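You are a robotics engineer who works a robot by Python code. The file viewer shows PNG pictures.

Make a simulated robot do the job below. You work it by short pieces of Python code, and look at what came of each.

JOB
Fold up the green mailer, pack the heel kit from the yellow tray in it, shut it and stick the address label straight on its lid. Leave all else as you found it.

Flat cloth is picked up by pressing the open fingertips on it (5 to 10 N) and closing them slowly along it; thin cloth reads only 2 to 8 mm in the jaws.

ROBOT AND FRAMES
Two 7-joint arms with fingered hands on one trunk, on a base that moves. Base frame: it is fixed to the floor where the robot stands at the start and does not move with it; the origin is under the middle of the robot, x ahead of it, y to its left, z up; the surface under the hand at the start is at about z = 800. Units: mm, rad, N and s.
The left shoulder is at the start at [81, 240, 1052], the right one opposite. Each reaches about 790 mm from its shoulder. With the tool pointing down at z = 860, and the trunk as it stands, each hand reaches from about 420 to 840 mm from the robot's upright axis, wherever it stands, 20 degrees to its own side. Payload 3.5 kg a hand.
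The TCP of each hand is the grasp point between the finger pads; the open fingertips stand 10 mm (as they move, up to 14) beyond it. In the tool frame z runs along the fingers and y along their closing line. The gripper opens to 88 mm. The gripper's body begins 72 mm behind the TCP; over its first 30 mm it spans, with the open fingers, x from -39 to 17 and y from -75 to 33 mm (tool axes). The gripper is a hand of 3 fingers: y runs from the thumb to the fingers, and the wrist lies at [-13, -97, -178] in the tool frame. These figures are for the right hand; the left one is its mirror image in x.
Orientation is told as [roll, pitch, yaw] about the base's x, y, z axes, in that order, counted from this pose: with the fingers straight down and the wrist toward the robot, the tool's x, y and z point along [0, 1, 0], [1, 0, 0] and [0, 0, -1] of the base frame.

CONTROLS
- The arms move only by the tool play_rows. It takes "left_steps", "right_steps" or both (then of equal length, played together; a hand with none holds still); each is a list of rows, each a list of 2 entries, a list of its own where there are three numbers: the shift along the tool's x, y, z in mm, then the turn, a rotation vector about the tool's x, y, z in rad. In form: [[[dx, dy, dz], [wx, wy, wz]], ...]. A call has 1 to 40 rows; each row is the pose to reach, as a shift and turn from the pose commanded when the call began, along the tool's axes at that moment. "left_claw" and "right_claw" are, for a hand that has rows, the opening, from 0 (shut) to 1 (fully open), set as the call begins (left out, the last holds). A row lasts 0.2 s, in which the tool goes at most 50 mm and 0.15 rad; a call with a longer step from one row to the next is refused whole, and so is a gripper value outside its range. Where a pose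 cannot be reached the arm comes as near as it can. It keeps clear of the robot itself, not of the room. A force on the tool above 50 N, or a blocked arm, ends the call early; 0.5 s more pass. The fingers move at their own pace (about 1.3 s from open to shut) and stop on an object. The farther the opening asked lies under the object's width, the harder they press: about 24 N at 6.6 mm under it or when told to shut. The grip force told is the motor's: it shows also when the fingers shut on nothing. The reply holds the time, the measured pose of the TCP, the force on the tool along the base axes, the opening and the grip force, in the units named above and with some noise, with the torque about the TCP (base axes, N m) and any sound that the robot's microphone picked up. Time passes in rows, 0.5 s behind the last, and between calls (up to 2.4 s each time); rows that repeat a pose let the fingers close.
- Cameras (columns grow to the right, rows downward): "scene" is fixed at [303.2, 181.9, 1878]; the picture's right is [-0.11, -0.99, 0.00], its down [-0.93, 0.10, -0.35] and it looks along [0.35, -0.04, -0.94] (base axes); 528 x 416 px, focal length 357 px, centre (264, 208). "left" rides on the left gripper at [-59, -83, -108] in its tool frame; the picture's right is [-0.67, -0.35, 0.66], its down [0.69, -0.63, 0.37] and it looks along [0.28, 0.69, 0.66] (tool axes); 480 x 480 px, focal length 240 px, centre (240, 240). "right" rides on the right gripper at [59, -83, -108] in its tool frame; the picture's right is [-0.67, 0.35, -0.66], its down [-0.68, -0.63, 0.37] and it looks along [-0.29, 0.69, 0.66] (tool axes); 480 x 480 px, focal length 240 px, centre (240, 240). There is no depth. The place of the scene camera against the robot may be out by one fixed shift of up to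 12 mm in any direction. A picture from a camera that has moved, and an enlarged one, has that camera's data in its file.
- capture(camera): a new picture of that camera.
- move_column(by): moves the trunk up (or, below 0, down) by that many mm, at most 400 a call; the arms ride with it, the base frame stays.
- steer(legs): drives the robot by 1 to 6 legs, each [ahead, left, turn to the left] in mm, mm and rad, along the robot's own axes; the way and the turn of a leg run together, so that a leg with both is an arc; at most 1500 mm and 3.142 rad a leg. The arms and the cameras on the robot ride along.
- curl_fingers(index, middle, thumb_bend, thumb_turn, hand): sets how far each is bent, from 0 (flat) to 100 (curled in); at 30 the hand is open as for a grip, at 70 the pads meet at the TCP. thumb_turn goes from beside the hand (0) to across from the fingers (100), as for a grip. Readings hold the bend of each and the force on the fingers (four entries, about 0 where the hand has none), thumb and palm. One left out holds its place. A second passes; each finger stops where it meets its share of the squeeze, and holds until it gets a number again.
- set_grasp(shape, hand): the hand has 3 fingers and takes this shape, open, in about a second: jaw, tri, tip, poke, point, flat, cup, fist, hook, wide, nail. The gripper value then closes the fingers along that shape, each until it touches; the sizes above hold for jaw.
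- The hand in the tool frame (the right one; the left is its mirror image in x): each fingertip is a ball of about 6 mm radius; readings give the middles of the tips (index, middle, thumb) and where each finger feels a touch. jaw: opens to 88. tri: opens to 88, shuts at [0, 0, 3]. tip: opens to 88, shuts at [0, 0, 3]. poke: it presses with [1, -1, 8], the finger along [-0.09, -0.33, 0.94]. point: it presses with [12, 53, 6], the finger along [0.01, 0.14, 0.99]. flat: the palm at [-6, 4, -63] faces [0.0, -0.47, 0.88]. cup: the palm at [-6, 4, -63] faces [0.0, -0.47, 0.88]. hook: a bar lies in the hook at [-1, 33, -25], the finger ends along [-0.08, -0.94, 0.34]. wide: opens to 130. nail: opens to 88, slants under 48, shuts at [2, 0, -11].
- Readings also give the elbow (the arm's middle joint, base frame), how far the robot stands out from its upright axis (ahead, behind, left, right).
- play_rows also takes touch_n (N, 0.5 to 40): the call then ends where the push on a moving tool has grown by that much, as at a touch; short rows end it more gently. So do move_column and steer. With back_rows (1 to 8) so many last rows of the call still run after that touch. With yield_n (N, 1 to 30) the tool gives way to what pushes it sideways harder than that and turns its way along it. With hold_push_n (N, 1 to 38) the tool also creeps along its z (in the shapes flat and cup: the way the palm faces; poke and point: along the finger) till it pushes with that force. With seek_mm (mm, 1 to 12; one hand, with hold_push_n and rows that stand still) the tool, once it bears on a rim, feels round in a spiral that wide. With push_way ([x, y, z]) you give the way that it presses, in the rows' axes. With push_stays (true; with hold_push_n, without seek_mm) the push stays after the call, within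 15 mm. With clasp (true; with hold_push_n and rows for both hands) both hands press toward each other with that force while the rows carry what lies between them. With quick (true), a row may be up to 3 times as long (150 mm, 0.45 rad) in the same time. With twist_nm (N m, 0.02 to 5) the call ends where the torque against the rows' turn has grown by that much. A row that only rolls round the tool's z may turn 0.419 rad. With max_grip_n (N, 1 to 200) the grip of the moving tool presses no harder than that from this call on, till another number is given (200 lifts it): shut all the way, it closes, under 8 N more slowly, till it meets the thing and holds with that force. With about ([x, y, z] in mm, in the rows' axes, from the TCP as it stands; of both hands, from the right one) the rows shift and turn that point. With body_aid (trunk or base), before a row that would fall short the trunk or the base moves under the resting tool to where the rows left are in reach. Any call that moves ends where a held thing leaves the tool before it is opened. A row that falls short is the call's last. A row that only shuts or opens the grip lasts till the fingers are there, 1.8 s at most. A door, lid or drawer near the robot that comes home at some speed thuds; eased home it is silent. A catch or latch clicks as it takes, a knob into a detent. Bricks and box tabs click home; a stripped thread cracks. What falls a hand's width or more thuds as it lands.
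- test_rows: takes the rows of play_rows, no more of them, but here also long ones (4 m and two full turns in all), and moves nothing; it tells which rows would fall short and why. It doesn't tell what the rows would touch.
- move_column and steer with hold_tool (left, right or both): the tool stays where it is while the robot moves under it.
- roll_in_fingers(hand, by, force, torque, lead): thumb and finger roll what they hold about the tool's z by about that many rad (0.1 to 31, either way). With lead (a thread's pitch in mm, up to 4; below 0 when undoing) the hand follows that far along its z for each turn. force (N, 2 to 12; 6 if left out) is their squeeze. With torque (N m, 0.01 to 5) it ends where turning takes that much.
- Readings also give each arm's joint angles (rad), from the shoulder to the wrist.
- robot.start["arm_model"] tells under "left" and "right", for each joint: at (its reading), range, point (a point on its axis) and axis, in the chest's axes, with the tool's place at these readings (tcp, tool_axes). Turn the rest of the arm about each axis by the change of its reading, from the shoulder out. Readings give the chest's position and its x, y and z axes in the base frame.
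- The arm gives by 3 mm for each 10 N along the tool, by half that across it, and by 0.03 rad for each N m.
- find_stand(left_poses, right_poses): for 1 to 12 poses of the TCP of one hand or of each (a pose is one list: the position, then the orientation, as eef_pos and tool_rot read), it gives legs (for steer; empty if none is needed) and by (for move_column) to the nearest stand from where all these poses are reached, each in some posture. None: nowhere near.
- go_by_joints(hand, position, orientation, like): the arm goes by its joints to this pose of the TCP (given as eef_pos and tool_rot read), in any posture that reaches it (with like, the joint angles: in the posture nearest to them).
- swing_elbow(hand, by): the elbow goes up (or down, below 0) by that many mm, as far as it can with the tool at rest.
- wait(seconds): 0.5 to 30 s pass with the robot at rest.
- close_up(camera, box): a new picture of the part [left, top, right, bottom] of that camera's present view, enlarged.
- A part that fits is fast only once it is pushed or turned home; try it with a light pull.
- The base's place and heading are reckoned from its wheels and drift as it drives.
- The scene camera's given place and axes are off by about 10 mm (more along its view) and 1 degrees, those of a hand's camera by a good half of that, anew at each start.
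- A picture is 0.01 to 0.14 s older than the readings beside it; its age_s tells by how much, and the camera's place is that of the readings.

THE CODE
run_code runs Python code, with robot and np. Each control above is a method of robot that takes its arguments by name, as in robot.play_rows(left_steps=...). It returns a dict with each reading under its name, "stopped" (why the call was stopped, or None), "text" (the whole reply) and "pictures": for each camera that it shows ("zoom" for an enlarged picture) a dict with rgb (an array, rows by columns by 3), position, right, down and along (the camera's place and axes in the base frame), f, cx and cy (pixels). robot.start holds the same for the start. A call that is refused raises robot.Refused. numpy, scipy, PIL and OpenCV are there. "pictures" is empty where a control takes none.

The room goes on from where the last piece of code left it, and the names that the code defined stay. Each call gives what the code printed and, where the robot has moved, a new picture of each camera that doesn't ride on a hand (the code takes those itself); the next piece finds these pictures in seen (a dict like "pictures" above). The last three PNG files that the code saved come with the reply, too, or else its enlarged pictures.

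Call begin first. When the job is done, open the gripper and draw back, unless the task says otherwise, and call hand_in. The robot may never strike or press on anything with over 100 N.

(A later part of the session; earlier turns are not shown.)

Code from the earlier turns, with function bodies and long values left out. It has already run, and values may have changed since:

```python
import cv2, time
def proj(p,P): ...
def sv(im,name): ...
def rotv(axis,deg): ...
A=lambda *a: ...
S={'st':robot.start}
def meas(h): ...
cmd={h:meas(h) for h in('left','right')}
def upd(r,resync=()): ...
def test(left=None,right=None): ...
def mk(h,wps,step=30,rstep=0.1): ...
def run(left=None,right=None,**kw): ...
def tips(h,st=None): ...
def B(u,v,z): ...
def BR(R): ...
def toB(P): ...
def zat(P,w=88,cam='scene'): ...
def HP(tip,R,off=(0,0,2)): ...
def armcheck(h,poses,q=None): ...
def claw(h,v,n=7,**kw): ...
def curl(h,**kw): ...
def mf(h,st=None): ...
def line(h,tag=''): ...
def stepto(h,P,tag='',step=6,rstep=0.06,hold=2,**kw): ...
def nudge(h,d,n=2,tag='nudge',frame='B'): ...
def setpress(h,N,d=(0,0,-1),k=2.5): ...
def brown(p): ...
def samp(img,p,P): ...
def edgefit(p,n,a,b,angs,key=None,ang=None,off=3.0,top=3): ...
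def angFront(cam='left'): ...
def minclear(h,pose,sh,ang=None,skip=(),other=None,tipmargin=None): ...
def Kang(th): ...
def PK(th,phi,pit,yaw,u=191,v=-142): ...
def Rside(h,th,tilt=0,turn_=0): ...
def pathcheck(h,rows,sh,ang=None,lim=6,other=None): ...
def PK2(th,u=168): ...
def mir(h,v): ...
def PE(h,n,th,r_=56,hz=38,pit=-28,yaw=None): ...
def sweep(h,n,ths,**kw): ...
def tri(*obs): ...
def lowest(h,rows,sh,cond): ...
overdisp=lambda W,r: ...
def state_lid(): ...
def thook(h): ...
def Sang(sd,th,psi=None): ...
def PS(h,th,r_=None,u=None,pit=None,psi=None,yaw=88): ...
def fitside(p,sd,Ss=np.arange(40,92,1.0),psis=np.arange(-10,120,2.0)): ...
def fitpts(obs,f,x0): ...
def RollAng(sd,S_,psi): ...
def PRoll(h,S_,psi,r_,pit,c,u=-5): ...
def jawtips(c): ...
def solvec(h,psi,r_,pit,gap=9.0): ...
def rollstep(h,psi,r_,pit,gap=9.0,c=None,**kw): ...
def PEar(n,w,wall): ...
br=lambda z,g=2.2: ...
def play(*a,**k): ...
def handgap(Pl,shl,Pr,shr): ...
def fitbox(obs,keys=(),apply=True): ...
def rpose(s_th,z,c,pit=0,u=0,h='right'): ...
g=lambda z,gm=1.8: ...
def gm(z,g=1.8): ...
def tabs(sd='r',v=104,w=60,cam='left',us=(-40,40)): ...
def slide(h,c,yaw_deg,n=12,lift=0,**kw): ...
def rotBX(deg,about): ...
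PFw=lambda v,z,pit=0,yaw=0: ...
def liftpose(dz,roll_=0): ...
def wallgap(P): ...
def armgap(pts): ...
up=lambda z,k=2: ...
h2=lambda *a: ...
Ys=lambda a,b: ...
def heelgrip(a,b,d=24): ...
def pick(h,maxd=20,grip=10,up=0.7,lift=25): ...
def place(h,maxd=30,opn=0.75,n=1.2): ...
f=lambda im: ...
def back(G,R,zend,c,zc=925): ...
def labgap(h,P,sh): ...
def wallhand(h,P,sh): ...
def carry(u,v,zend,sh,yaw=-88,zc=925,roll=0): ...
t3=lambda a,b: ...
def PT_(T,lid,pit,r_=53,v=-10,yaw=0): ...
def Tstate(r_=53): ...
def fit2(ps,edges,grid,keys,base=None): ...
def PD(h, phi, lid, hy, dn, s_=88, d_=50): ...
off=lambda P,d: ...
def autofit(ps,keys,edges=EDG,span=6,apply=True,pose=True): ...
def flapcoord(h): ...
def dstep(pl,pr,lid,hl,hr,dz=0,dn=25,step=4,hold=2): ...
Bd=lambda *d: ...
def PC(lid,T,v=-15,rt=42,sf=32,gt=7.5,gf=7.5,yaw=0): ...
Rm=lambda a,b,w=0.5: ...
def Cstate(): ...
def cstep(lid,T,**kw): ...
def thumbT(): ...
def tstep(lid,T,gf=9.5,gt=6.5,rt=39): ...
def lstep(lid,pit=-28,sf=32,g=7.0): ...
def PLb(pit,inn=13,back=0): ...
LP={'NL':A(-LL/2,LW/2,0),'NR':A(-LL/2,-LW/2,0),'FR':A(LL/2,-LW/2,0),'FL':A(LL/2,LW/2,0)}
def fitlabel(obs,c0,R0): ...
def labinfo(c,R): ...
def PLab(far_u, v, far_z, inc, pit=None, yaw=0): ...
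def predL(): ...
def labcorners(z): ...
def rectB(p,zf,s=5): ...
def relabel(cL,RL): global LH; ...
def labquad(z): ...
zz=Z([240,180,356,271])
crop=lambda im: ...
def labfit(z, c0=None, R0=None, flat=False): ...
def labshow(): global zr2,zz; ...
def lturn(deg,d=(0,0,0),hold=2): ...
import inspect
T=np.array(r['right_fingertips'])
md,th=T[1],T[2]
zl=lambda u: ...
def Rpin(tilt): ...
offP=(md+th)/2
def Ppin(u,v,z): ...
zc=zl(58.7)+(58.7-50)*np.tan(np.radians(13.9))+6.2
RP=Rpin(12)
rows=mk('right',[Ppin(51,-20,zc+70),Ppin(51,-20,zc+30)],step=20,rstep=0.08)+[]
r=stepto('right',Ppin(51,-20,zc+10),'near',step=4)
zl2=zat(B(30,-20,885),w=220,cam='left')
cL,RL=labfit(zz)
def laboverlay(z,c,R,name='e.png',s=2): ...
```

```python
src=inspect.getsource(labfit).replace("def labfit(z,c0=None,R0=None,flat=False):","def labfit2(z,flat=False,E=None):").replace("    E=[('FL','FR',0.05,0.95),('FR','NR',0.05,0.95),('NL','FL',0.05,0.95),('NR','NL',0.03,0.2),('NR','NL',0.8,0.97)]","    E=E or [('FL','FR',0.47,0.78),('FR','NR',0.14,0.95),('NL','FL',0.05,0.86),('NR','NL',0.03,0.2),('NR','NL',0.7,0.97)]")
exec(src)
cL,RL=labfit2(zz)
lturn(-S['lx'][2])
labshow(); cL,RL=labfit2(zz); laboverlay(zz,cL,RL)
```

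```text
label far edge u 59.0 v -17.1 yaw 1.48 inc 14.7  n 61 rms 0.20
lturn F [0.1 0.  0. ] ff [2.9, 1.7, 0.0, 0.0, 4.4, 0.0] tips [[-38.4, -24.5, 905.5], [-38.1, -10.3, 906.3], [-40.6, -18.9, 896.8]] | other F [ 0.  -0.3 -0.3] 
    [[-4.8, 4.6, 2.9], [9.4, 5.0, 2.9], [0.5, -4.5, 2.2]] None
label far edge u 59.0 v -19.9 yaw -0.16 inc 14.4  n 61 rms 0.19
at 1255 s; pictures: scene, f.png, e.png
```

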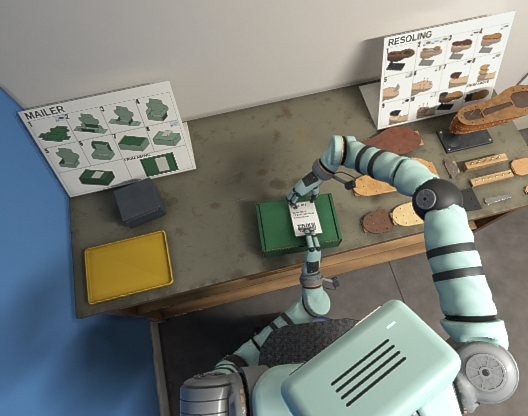

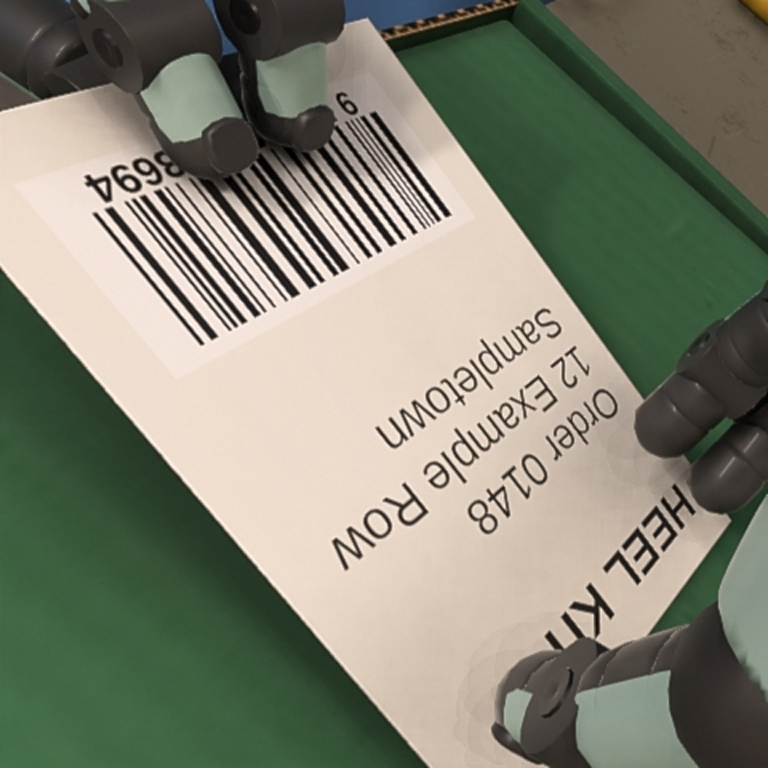

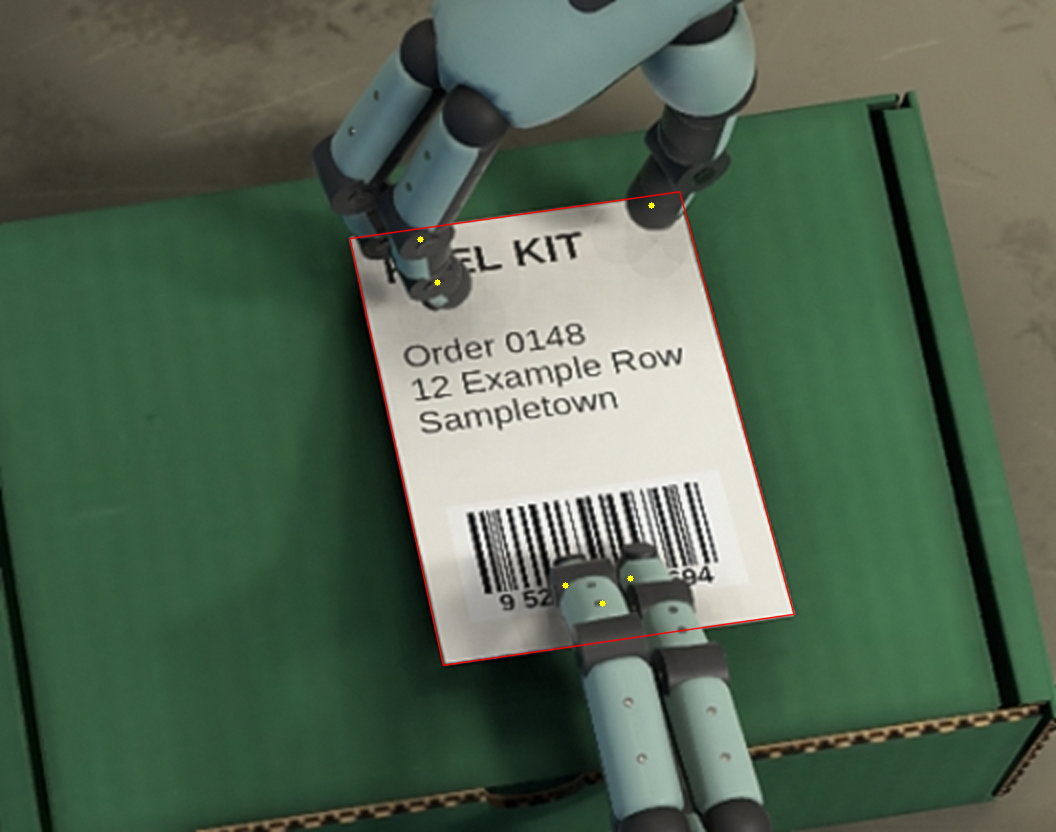

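```python
r=stepto('right',(cmd['right'][0]+Bd(1.5,1,-7),cmd['right'][1]),'down',step=1.5)
for i in range(8):
    r=nudge('right',(0,0,-1),n=2)
    if mf('right')[2]>0.6 or sum(r['right_finger forces'])>0.6: break
line('left')
labshow(); cL,RL=labfit2(zz); laboverlay(zz,cL,RL)
```

```text
down F [0.1 0.3 0.1] ff [0.0, 0.0, 0.0, 0.0, 0.0, 0.1] tips [[39.8, 6.4, 894.2], [52.3, 7.8, 889.4], [52.5, -44.8, 889.0]] | other F [-0.3  0.2 -0.5] 
nudge F [ 0.  -0.2 -0.5] ff [0.1, 0.0, 0.1, 0.0, 0.0, 0.1] tips [[39.6, 6.1, 892.2], [52.1, 7.5, 887.4], [52.3, -45.1, 887.0]] | other F [ 0.1 -0.1 -0. ] 
nudge F [-0.3  0.1  0.2] ff [0.0, 0.0, 0.1, 0.0, 0.0, 0.0] tips [[41.3, 6.9, 892.3], [53.9, 8.3, 887.5], [54.0, -44.3, 887.1]] | other F [ 0.  -0.3  0. ] 
nudge F [-0.2 -0.1 -0.1] ff [0.0, 0.0, 0.1, 0.1, 0.0, 0.0] tips [[39.8, 7.4, 890.6], [52.3, 8.8, 885.8], [52.4, -43.8, 885.4]] | other F [-0.2  0.2 -0. ] 
nudge F [0.6 0.1 1.1] ff [0.1, 0.0, 0.1, 0.0, 1.4, 0.0] tips [[39.7, 7.0, 890.2], [52.2, 8.3, 885.4], [52.3, -44.3, 885.2]] | other F [-0.1 -0.2 -0.2] 
 F [-0.1 -0.2 -0.2] ff [3.4, 1.5, 0.0, 0.0, 5.0, 0.0] tips [[-37.8, -23.8, 905.9], [-38.2, -10.1, 906.2], [-40.7, -18.7, 896.7]] | other F [0.6 0.2 1.1] 
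label far edge u 59.0 v -18.9 yaw 0.09 inc 14.5  n 61 rms 0.18
at 1259 s; pictures: scene, f.png, e.png
```

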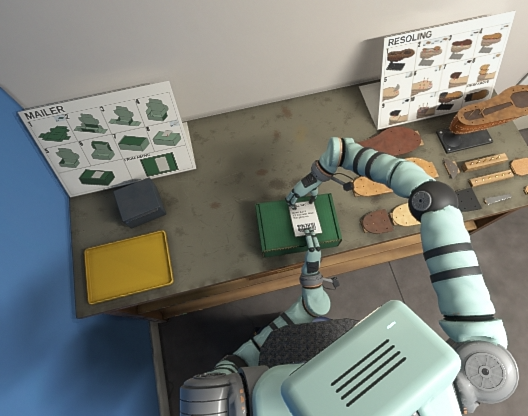

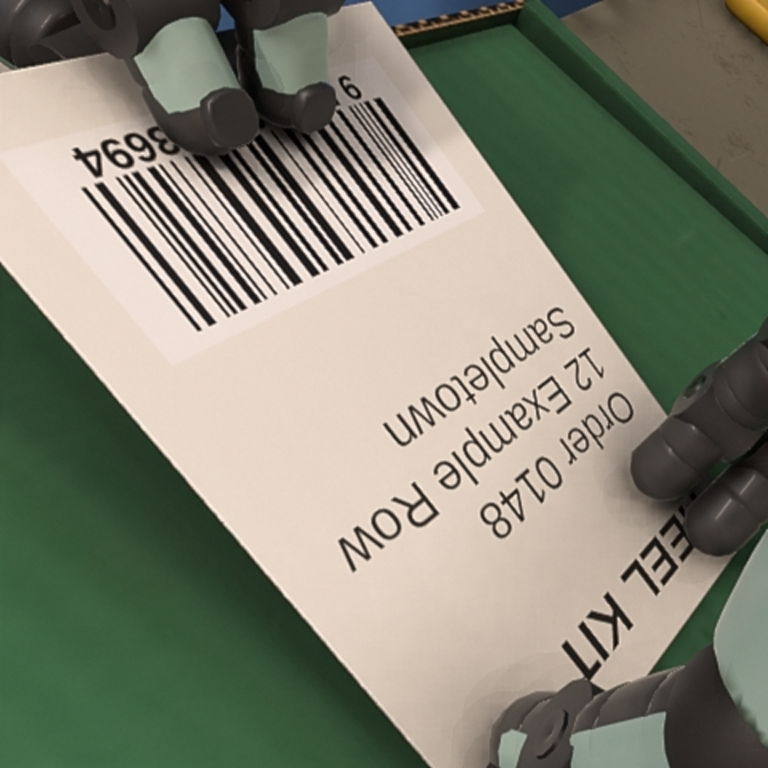

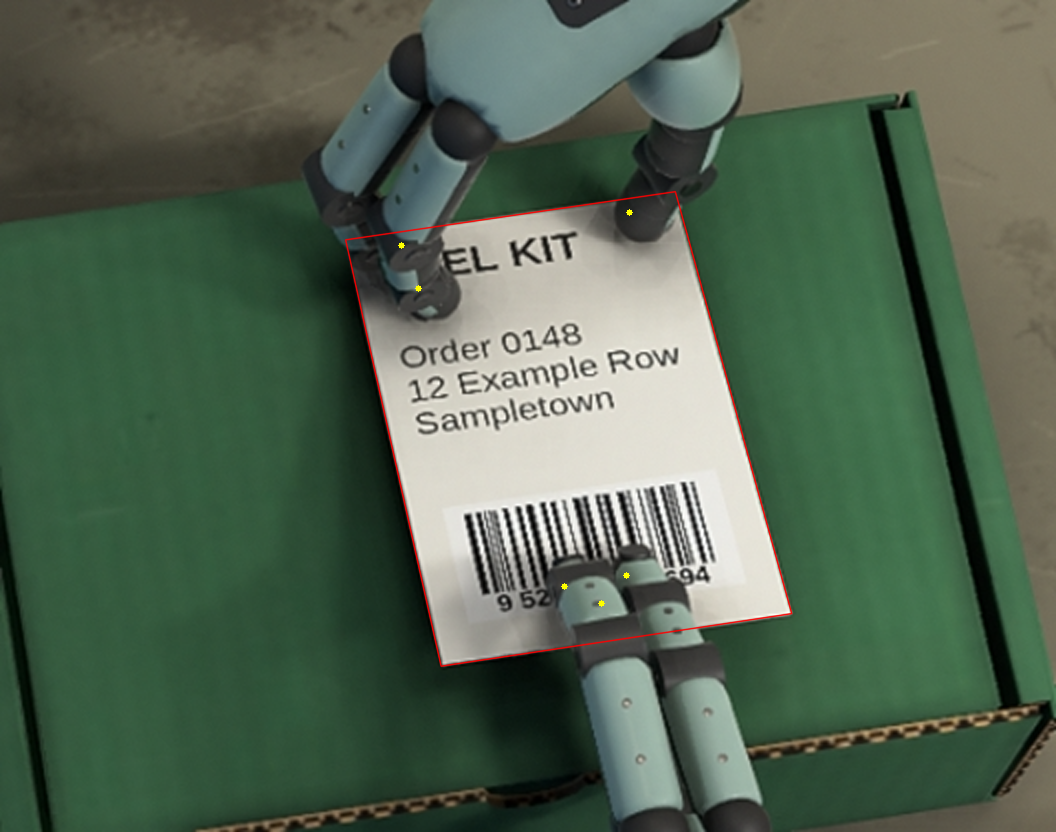

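```python
for i in range(4):
    r=nudge('right',(0,0,-0.7),n=3)
    if r['right_finger forces'][1]>0.7 or mf('right')[2]>3.5: break
line('left')
labshow(); cL,RL=labfit2(zz); laboverlay(zz,cL,RL)
```

```text
nudge F [-0. -0.  1.] ff [0.0, 0.1, 0.0, 0.0, 2.3, 0.0] tips [[40.0, 7.0, 890.0], [52.5, 8.4, 885.2], [52.6, -44.7, 884.7]] | other F [-0.3  0.2 -0.5] 
nudge F [ 0.8 -0.3  3.8] ff [0.5, 0.1, 0.0, 0.1, 2.0, 0.0] tips [[39.8, 5.8, 889.8], [52.3, 7.2, 885.0], [52.7, -45.5, 886.6]] | other F [-0.3  0.3 -0.2] 
 F [-0.3  0.3 -0.2] ff [3.5, 1.2, 0.0, 0.0, 5.1, 0.0] tips [[-37.8, -23.9, 905.9], [-38.2, -10.2, 906.2], [-40.7, -18.8, 896.7]] | other F [ 0.8 -0.3  3.8] 
label far edge u 58.7 v -18.6 yaw 0.32 inc 14.8  n 61 rms 0.10
at 1261 s; pictures: scene, f.png, e.png
```

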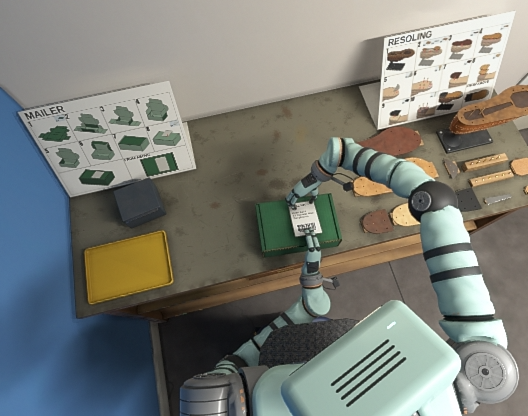

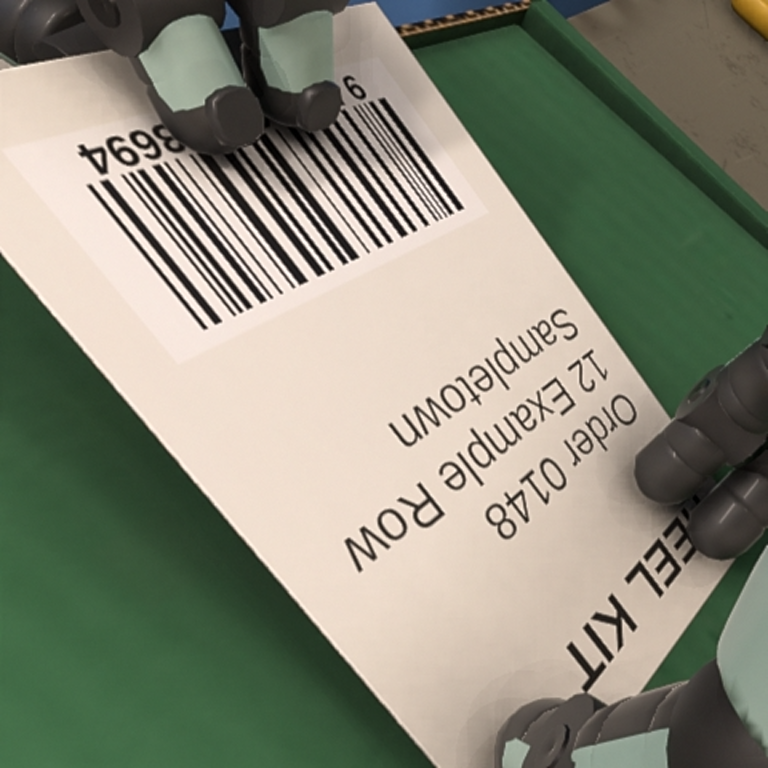

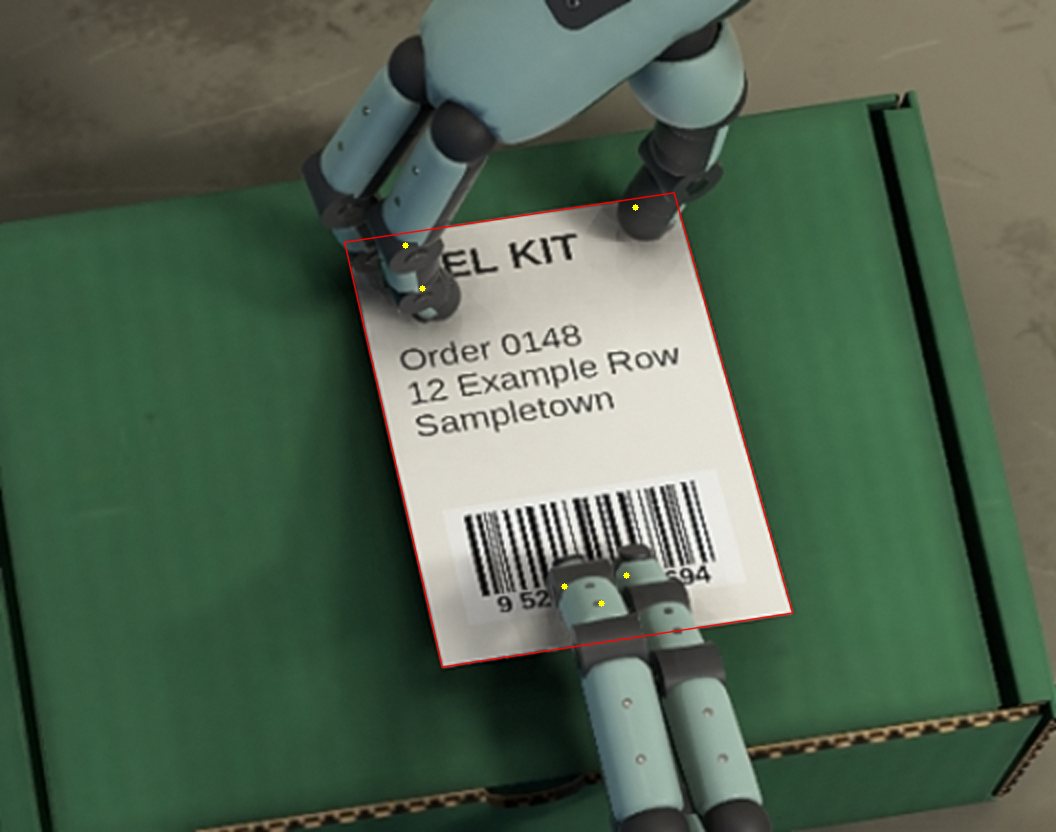

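```python
R=cmd['right'][1]
pw=(R.T@A(0,0,-1)).tolist()
r=play(right=[cmd['right']]*4,hold_push_n=3,push_stays=True,push_way=pw,quiet=True); line('right','stay'); print(r['text'][:300])
r=curl('left',index=50,middle=50); line('left'); line('right')
labshow(); cL,RL=labfit2(zz); laboverlay(zz,cL,RL)
```

```text
   ** new: {'right_still pressing with': 3}
stay F [ 0.4 -0.5  3.4] ff [0.0, 0.0, 0.1, 0.1, 4.2, 0.0] tips [[39.5, 5.7, 891.0], [52.0, 7.0, 886.2], [52.1, -45.6, 886.7]] | other F [-0.3  0.2 -0.2] 
clock: 1261.9
left_eef_pos: [576.3, 30.0, 901.5]
left_tool_rot: [0.172, -1.395, -0.143]
left_force: [-0.6, 0.4, -0.4]
left_mean force: [-0.26, 0.2, -0.25]
left_ft_torque: [-0.01, 0.0, -0.01]
left_opening: 0.0
left_grip_force: 7.2
left_shape: jaw
left_bend: [70.0, 70.0, 70.0, 100.0]
left_finger force
left curl [[-4.1, 12.8, 3.3], [8.6, 14.6, 2.9], [0.0, -4.1, 3.1]] [65.0, 63.0, 70.0, 100.0]
 F [-0.1  0.2 -0.1] ff [0.1, 0.0, 0.1, 0.0, 0.7, 0.1] tips [[-36.6, -23.9, 913.5], [-36.5, -11.3, 915.7], [-39.6, -19.3, 897.0]] | other F [ 0.2 -0.4  2.6] 
 F [ 0.2 -0.4  2.6] ff [2.1, 0.1, 0.0, 0.0, 1.4, 0.0] tips [[39.9, 5.7, 890.6], [52.4, 7.0, 885.7], [52.2, -45.6, 887.0]] | other F [-0.1  0.2 -0.1] 
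label far edge u 58.8 v -18.4 yaw 0.20 inc 15.8  n 61 rms 0.10
at 1263 s; pictures: scene, f.png, e.png
```

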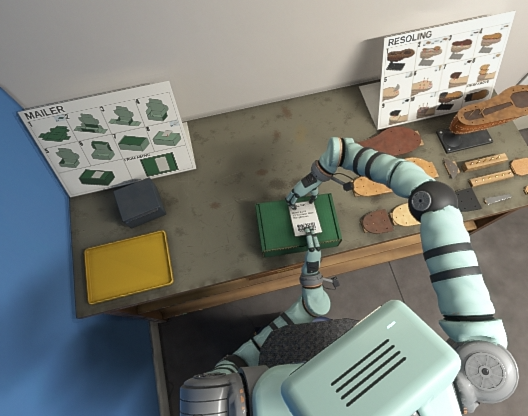

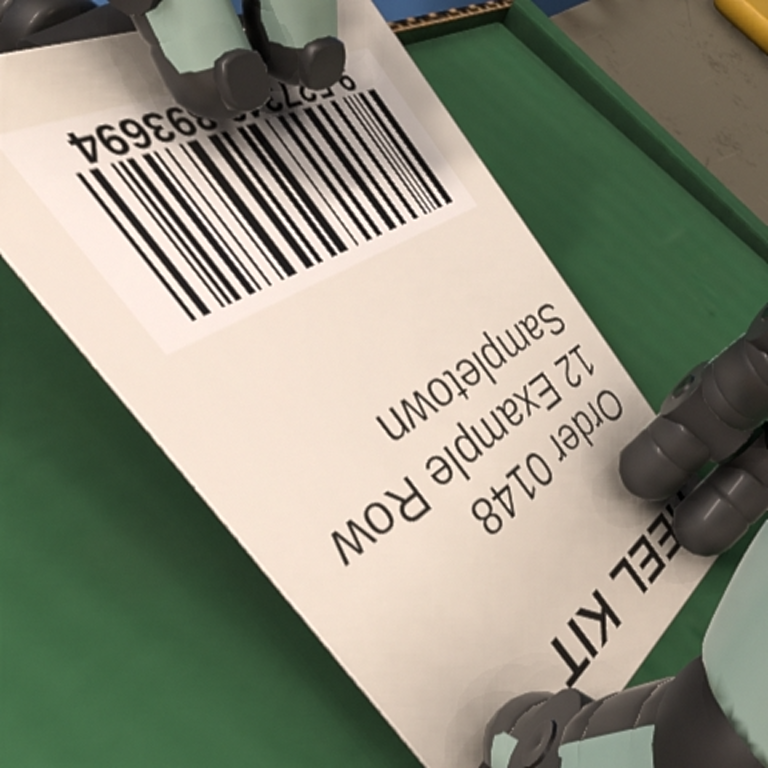

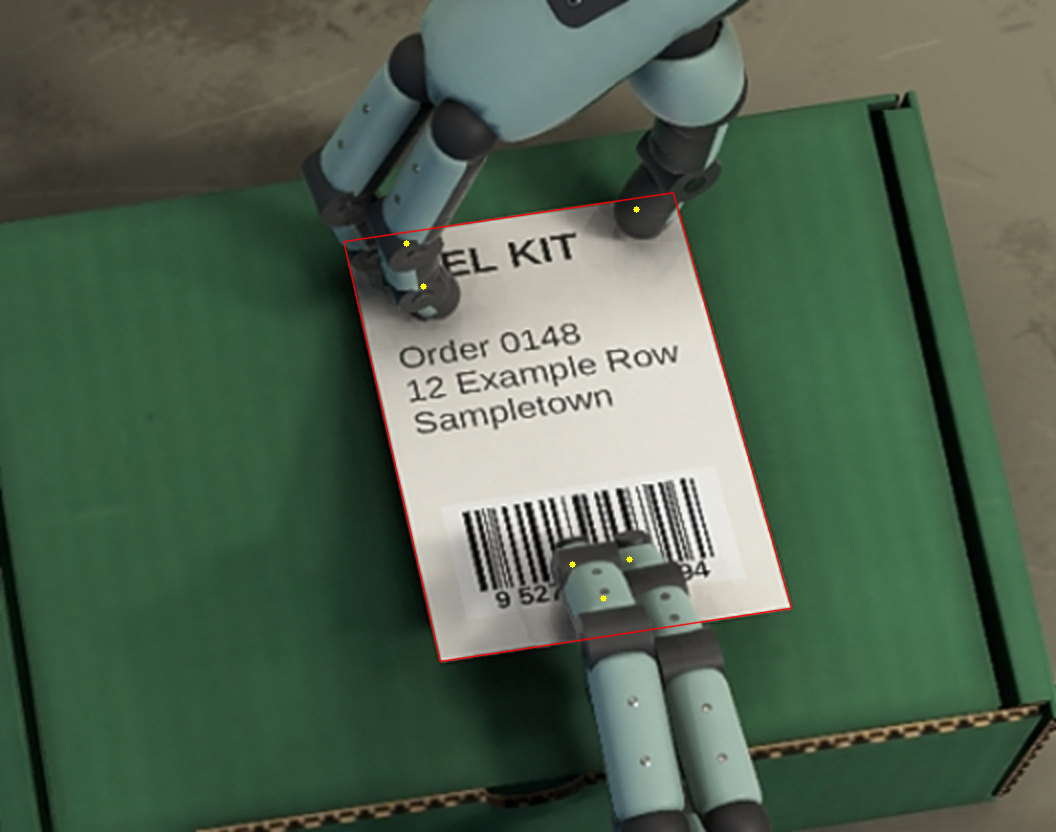

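```python
r=stepto('left',(cmd['left'][0]+Bd(-9,0,-2),cmd['left'][1]),'back',step=1.0,hold=3); line('right'); print(r.get('right_still pressing with'), r.get('heard'))
labshow(); cL,RL=labfit2(zz); laboverlay(zz,cL,RL)
```

```text
** new: {'right_still pressing with': 3}
back F [ 0.2 -0.1 -0.3] ff [0.1, 0.1, 0.0, 0.1, 0.3, 0.0] tips [[-42.6, -25.1, 927.0], [-42.2, -13.2, 926.9], [-47.6, -20.3, 895.9]] | other F [ 0.3 -0.1  2.5] 
 F [ 0.3 -0.1  2.5] ff [0.1, 0.0, 0.0, 0.0, 2.3, 0.1] tips [[40.3, 4.9, 888.9], [52.8, 6.3, 884.0], [52.3, -47.2, 884.4]] | other F [ 0.2 -0.1 -0.3] 
3 None
label far edge u 57.1 v -18.7 yaw 1.96 inc 13.7  n 61 rms 0.10
at 1267 s; pictures: scene, f.png, e.png
```

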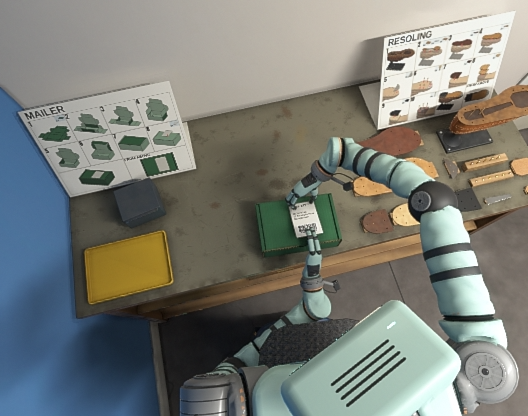

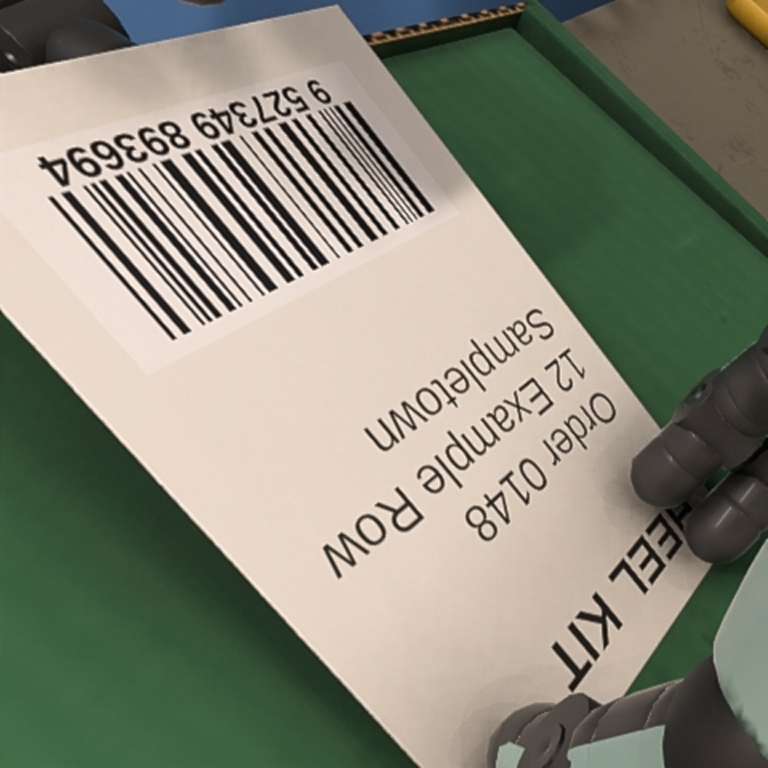

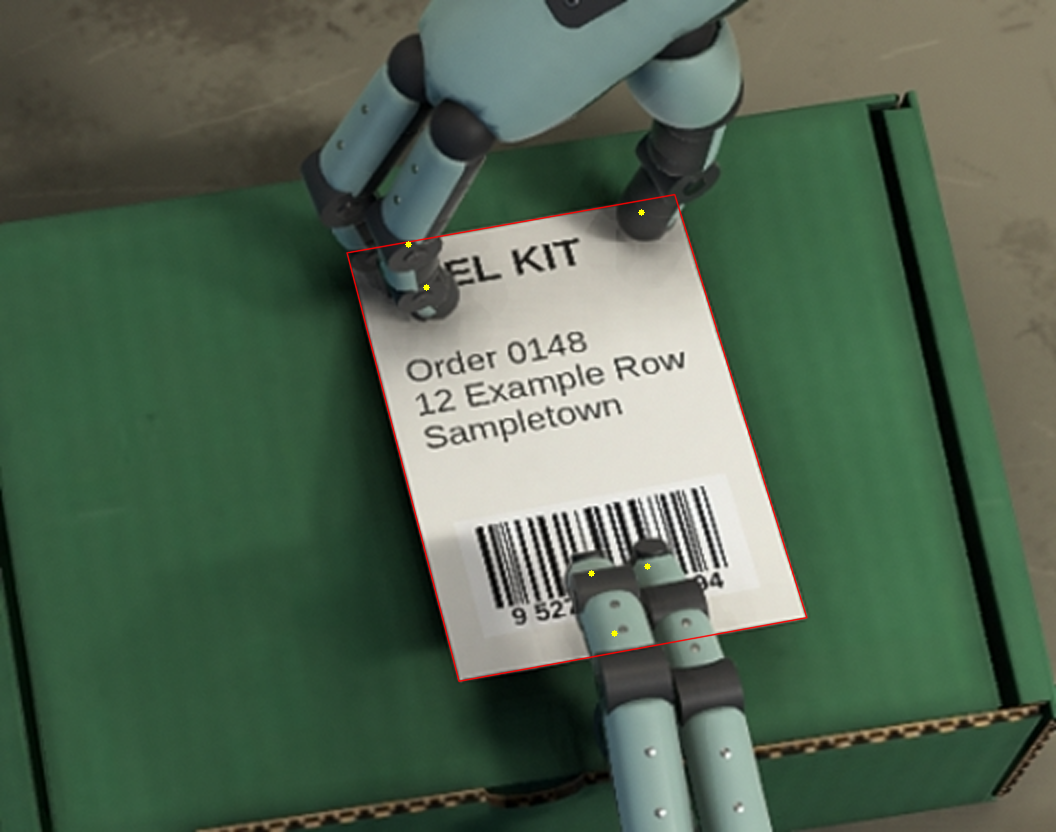

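```python
for i in range(3):
    y=S['lx'][2]
    if abs(y)<0.4: break
    r=stepto('left',(cmd['left'][0]+Bd(0,np.clip(y*1.75,-4,4),0),cmd['left'][1]),'side',step=0.8,hold=3); line('right')
    labshow(); cL,RL=labfit2(zz)
laboverlay(zz,cL,RL)
```

```text
** new: {'right_still pressing with': 3}
side F [-0.  -0.  -0.5] ff [0.1, 0.0, 0.1, 0.0, 0.3, 0.0] tips [[-42.6, -22.0, 926.9], [-42.2, -10.1, 926.8], [-47.5, -17.2, 895.8]] | other F [ 0.7 -0.   2.5] 
 F [ 0.7 -0.   2.5] ff [0.1, 0.0, 0.1, 0.0, 2.5, 0.1] tips [[39.7, 6.4, 889.9], [52.2, 7.8, 885.0], [51.7, -45.6, 885.4]] | other F [-0.  -0.  -0.5] 
label far edge u 57.6 v -18.5 yaw 0.54 inc 13.7  n 61 rms 0.10
   ** new: {'right_still pressing with': 3}
side F [-0.4  0.1 -0.3] ff [0.0, 0.0, 0.0, 0.1, 0.1, 0.0] tips [[-42.9, -21.1, 926.7], [-42.5, -9.2, 926.6], [-47.9, -16.3, 895.6]] | other F [ 0.8 -0.5  3.1] 
 F [ 0.8 -0.5  3.1] ff [0.0, 0.0, 0.1, 0.1, 1.3, 0.0] tips [[40.3, 5.7, 888.9], [52.8, 7.1, 884.0], [51.5, -45.3, 884.6]] | other F [-0.4  0.1 -0.3] 
label far edge u 57.6 v -18.4 yaw 0.14 inc 13.8  n 61 rms 0.10
at 1270 s; pictures: scene, f.png, e.png
```

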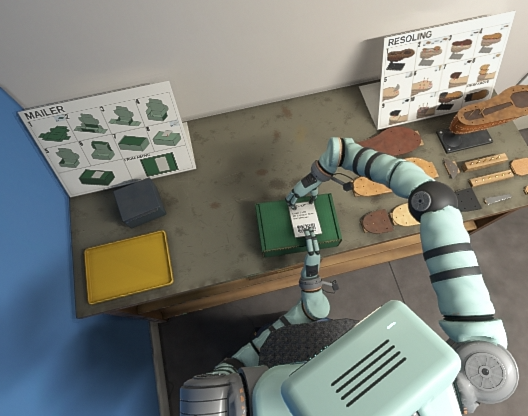

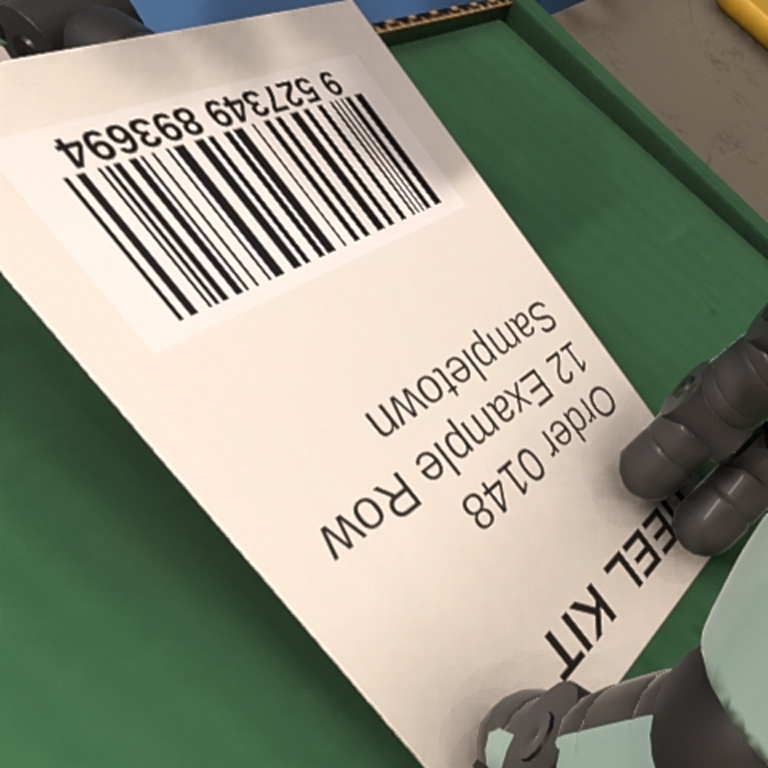

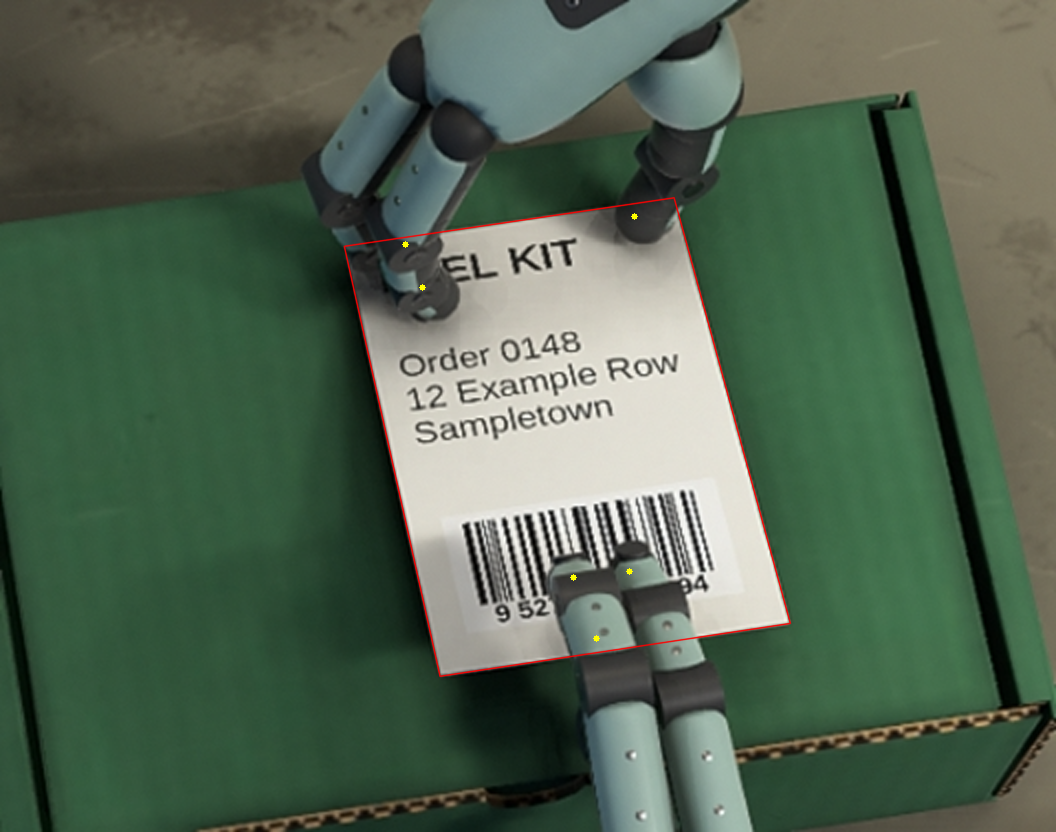

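```python
def rtilt(deg,N=4):
    p,R=meas('right'); c=tips('right')[2]; M=rotv(Bd(1,0,0),-deg); P=(c+M@(p-c),M@R)
    cmd['right']=(p,R)
    rows=mk('right',[P],2,0.01)
    r=play(right=rows+[rows[-1]]*4,hold_push_n=N,push_stays=True,push_way=(R.T@A(0,0,-1)).tolist(),quiet=True); line('right','tilt'); return r
print(rotv(Bd(1,0,0),-2)@Bd(0,52,0))
```

```text
[-2.07 51.93 -1.81]
at 1270 s; pictures: none, as the robot has not moved
```

```python
r=rtilt(2,4); line('left')
r=upd(robot.wait(seconds=1)); line('right')
labshow(); cL,RL=labfit2(zz); laboverlay(zz,cL,RL)
```

```text
** new: {'right_still pressing with': 4}
tilt F [ 0.2 -0.1  3.6] ff [3.5, 1.7, 0.0, 0.1, 0.0, 0.0] tips [[39.9, 6.1, 887.7], [53.3, 6.4, 885.2], [52.7, -45.9, 886.1]] | other F [ 0.1 -0.1 -0.8] 
 F [ 0.1 -0.1 -0.8] ff [0.0, 0.0, 0.0, 0.0, 1.0, 0.1] tips [[-43.0, -21.2, 926.8], [-42.6, -9.3, 926.7], [-48.0, -16.4, 895.7]] | other F [ 0.2 -0.1  3.6] 
 F [0.4 0.1 4.3] ff [4.9, 0.0, 0.0, 0.0, 0.0, 0.0] tips [[39.3, 4.5, 887.0], [54.4, 7.9, 884.8], [52.9, -46.1, 886.5]] | other F [-0.2  0.2 -0.8] 
label far edge u 57.6 v -18.2 yaw 0.17 inc 13.1  n 61 rms 0.10
at 1272 s; pictures: scene, f.png, e.png
```

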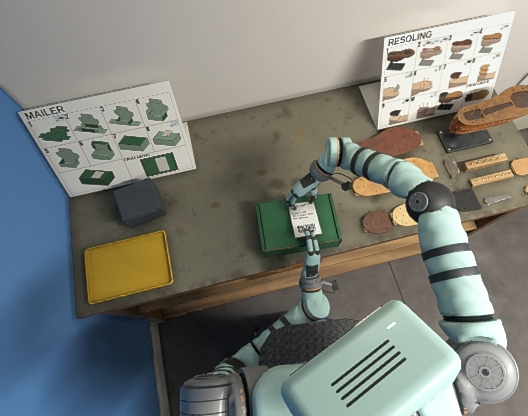

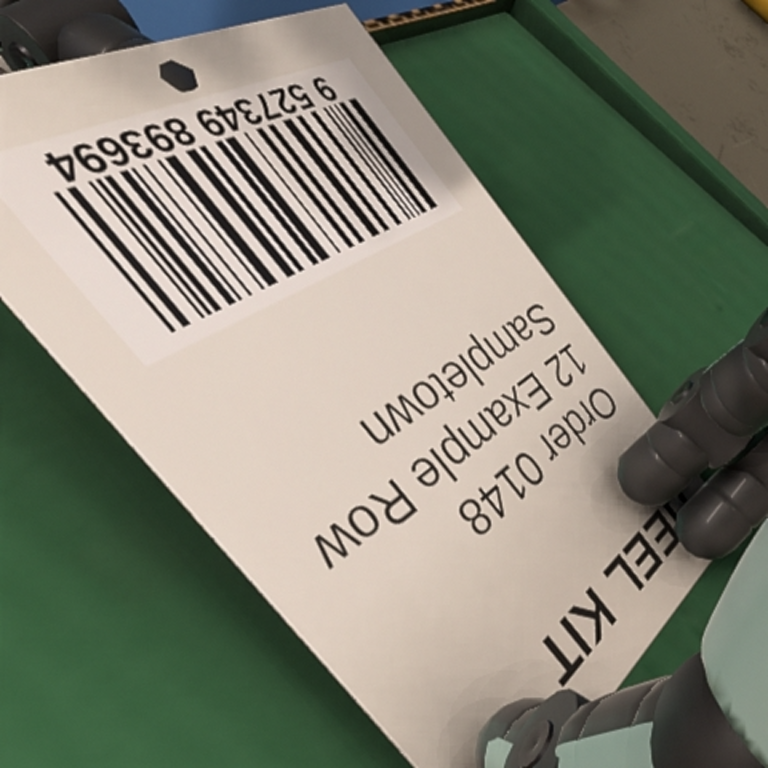

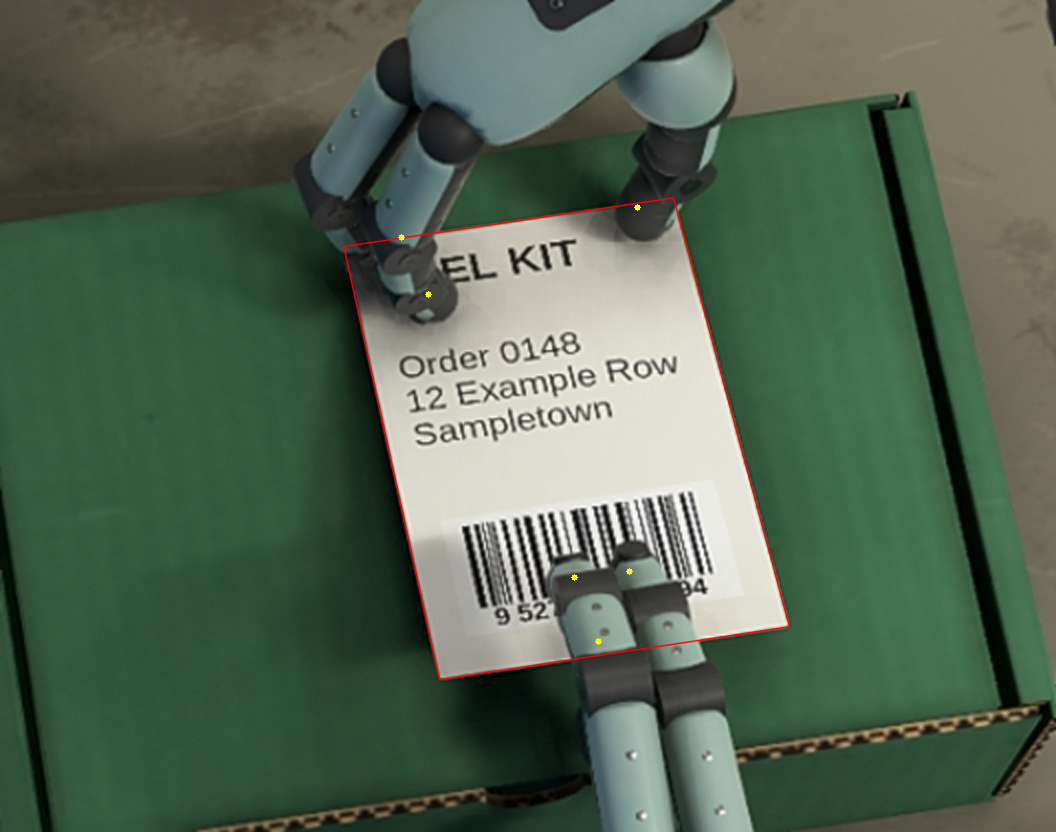

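```python
r=rtilt(-1.0,3); line('left')
r=upd(robot.wait(seconds=1)); line('right'); line('left')
labshow(); cL,RL=labfit2(zz); laboverlay(zz,cL,RL)
```

```text
** new: {'right_still pressing with': 3}
tilt F [ 0.5 -0.1  1.8] ff [3.0, 0.0, 0.0, 0.0, 0.0, 0.0] tips [[38.5, 5.0, 887.5], [53.0, 7.4, 885.4], [52.4, -44.9, 885.8]] | other F [ 0.   0.2 -0.3] 
 F [ 0.   0.2 -0.3] ff [0.0, 0.0, 0.0, 0.0, 0.7, 0.0] tips [[-42.8, -21.3, 926.8], [-42.4, -9.3, 926.7], [-47.8, -16.5, 895.9]] | other F [ 0.5 -0.   1.8] 
 F [ 0.2 -0.2  2.7] ff [0.2, 0.0, 0.0, 0.0, 1.8, 0.1] tips [[39.4, 5.8, 888.2], [53.0, 7.4, 885.2], [52.4, -44.9, 885.6]] | other F [-0.1  0.1 -0.7] 
 F [-0.1  0.1 -0.7] ff [0.0, 0.2, 0.1, 0.0, 0.1, 0.0] tips [[-42.8, -21.2, 926.8], [-42.4, -9.2, 926.7], [-47.8, -16.4, 895.9]] | other F [ 0.2 -0.2  2.7] 
label far edge u 57.2 v -18.2 yaw 0.21 inc 13.8  n 61 rms 0.09
at 1275 s; pictures: scene, f.png, e.png
```

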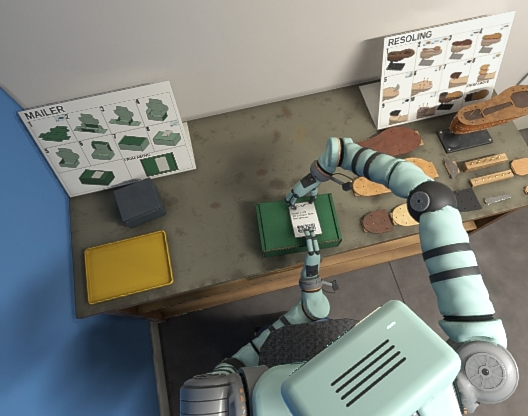

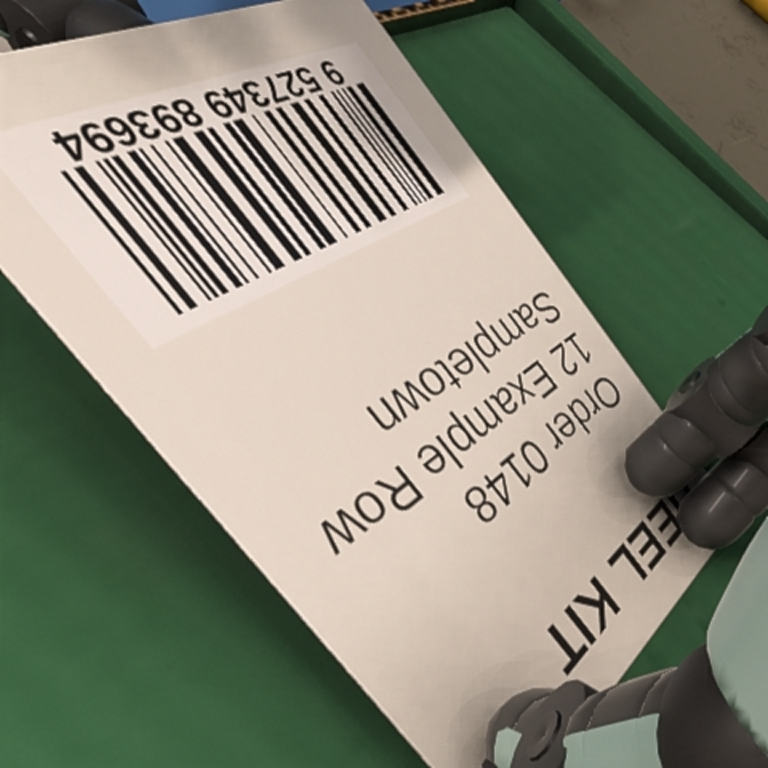

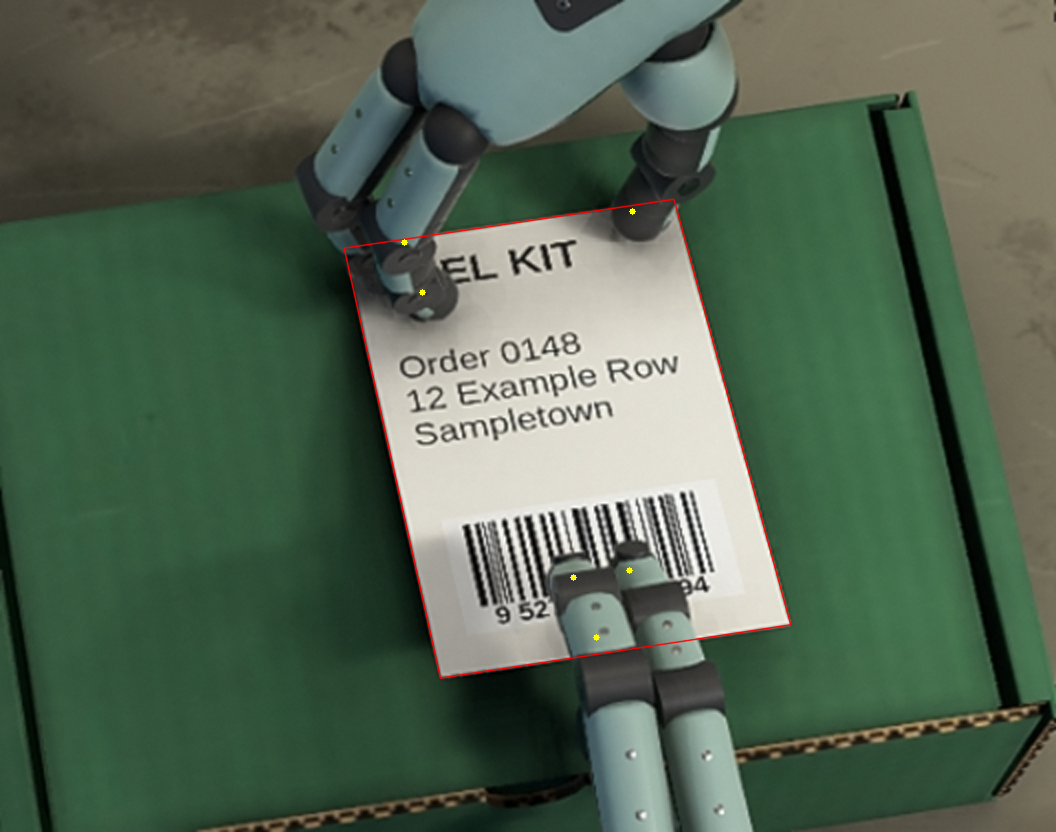

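```python
r=stepto('left',(cmd['left'][0]+Bd(-5,1.2,-1),cmd['left'][1]),'back',step=1.0,hold=3); line('right'); print(r.get('heard'))
labshow(); cL,RL=labfit2(zz); laboverlay(zz,cL,RL)
```

```text
** new: {'right_still pressing with': 3}
back F [ 0.1 -0.1 -0.4] ff [0.0, 0.1, 0.0, 0.0, 0.6, 0.1] tips [[-47.9, -19.0, 926.1], [-47.6, -7.1, 926.0], [-52.9, -14.3, 895.2]] | other F [0.5 0.2 2.8] 
 F [0.5 0.2 2.8] ff [3.5, 0.0, 0.0, 0.1, 0.0, 0.0] tips [[38.6, 6.6, 885.9], [53.8, 8.2, 882.8], [52.8, -46.0, 883.8]] | other F [ 0.1 -0.1 -0.4] 
None
label far edge u 55.2 v -18.3 yaw -0.93 inc 12.7  n 61 rms 0.10
at 1278 s; pictures: scene, f.png, e.png
```

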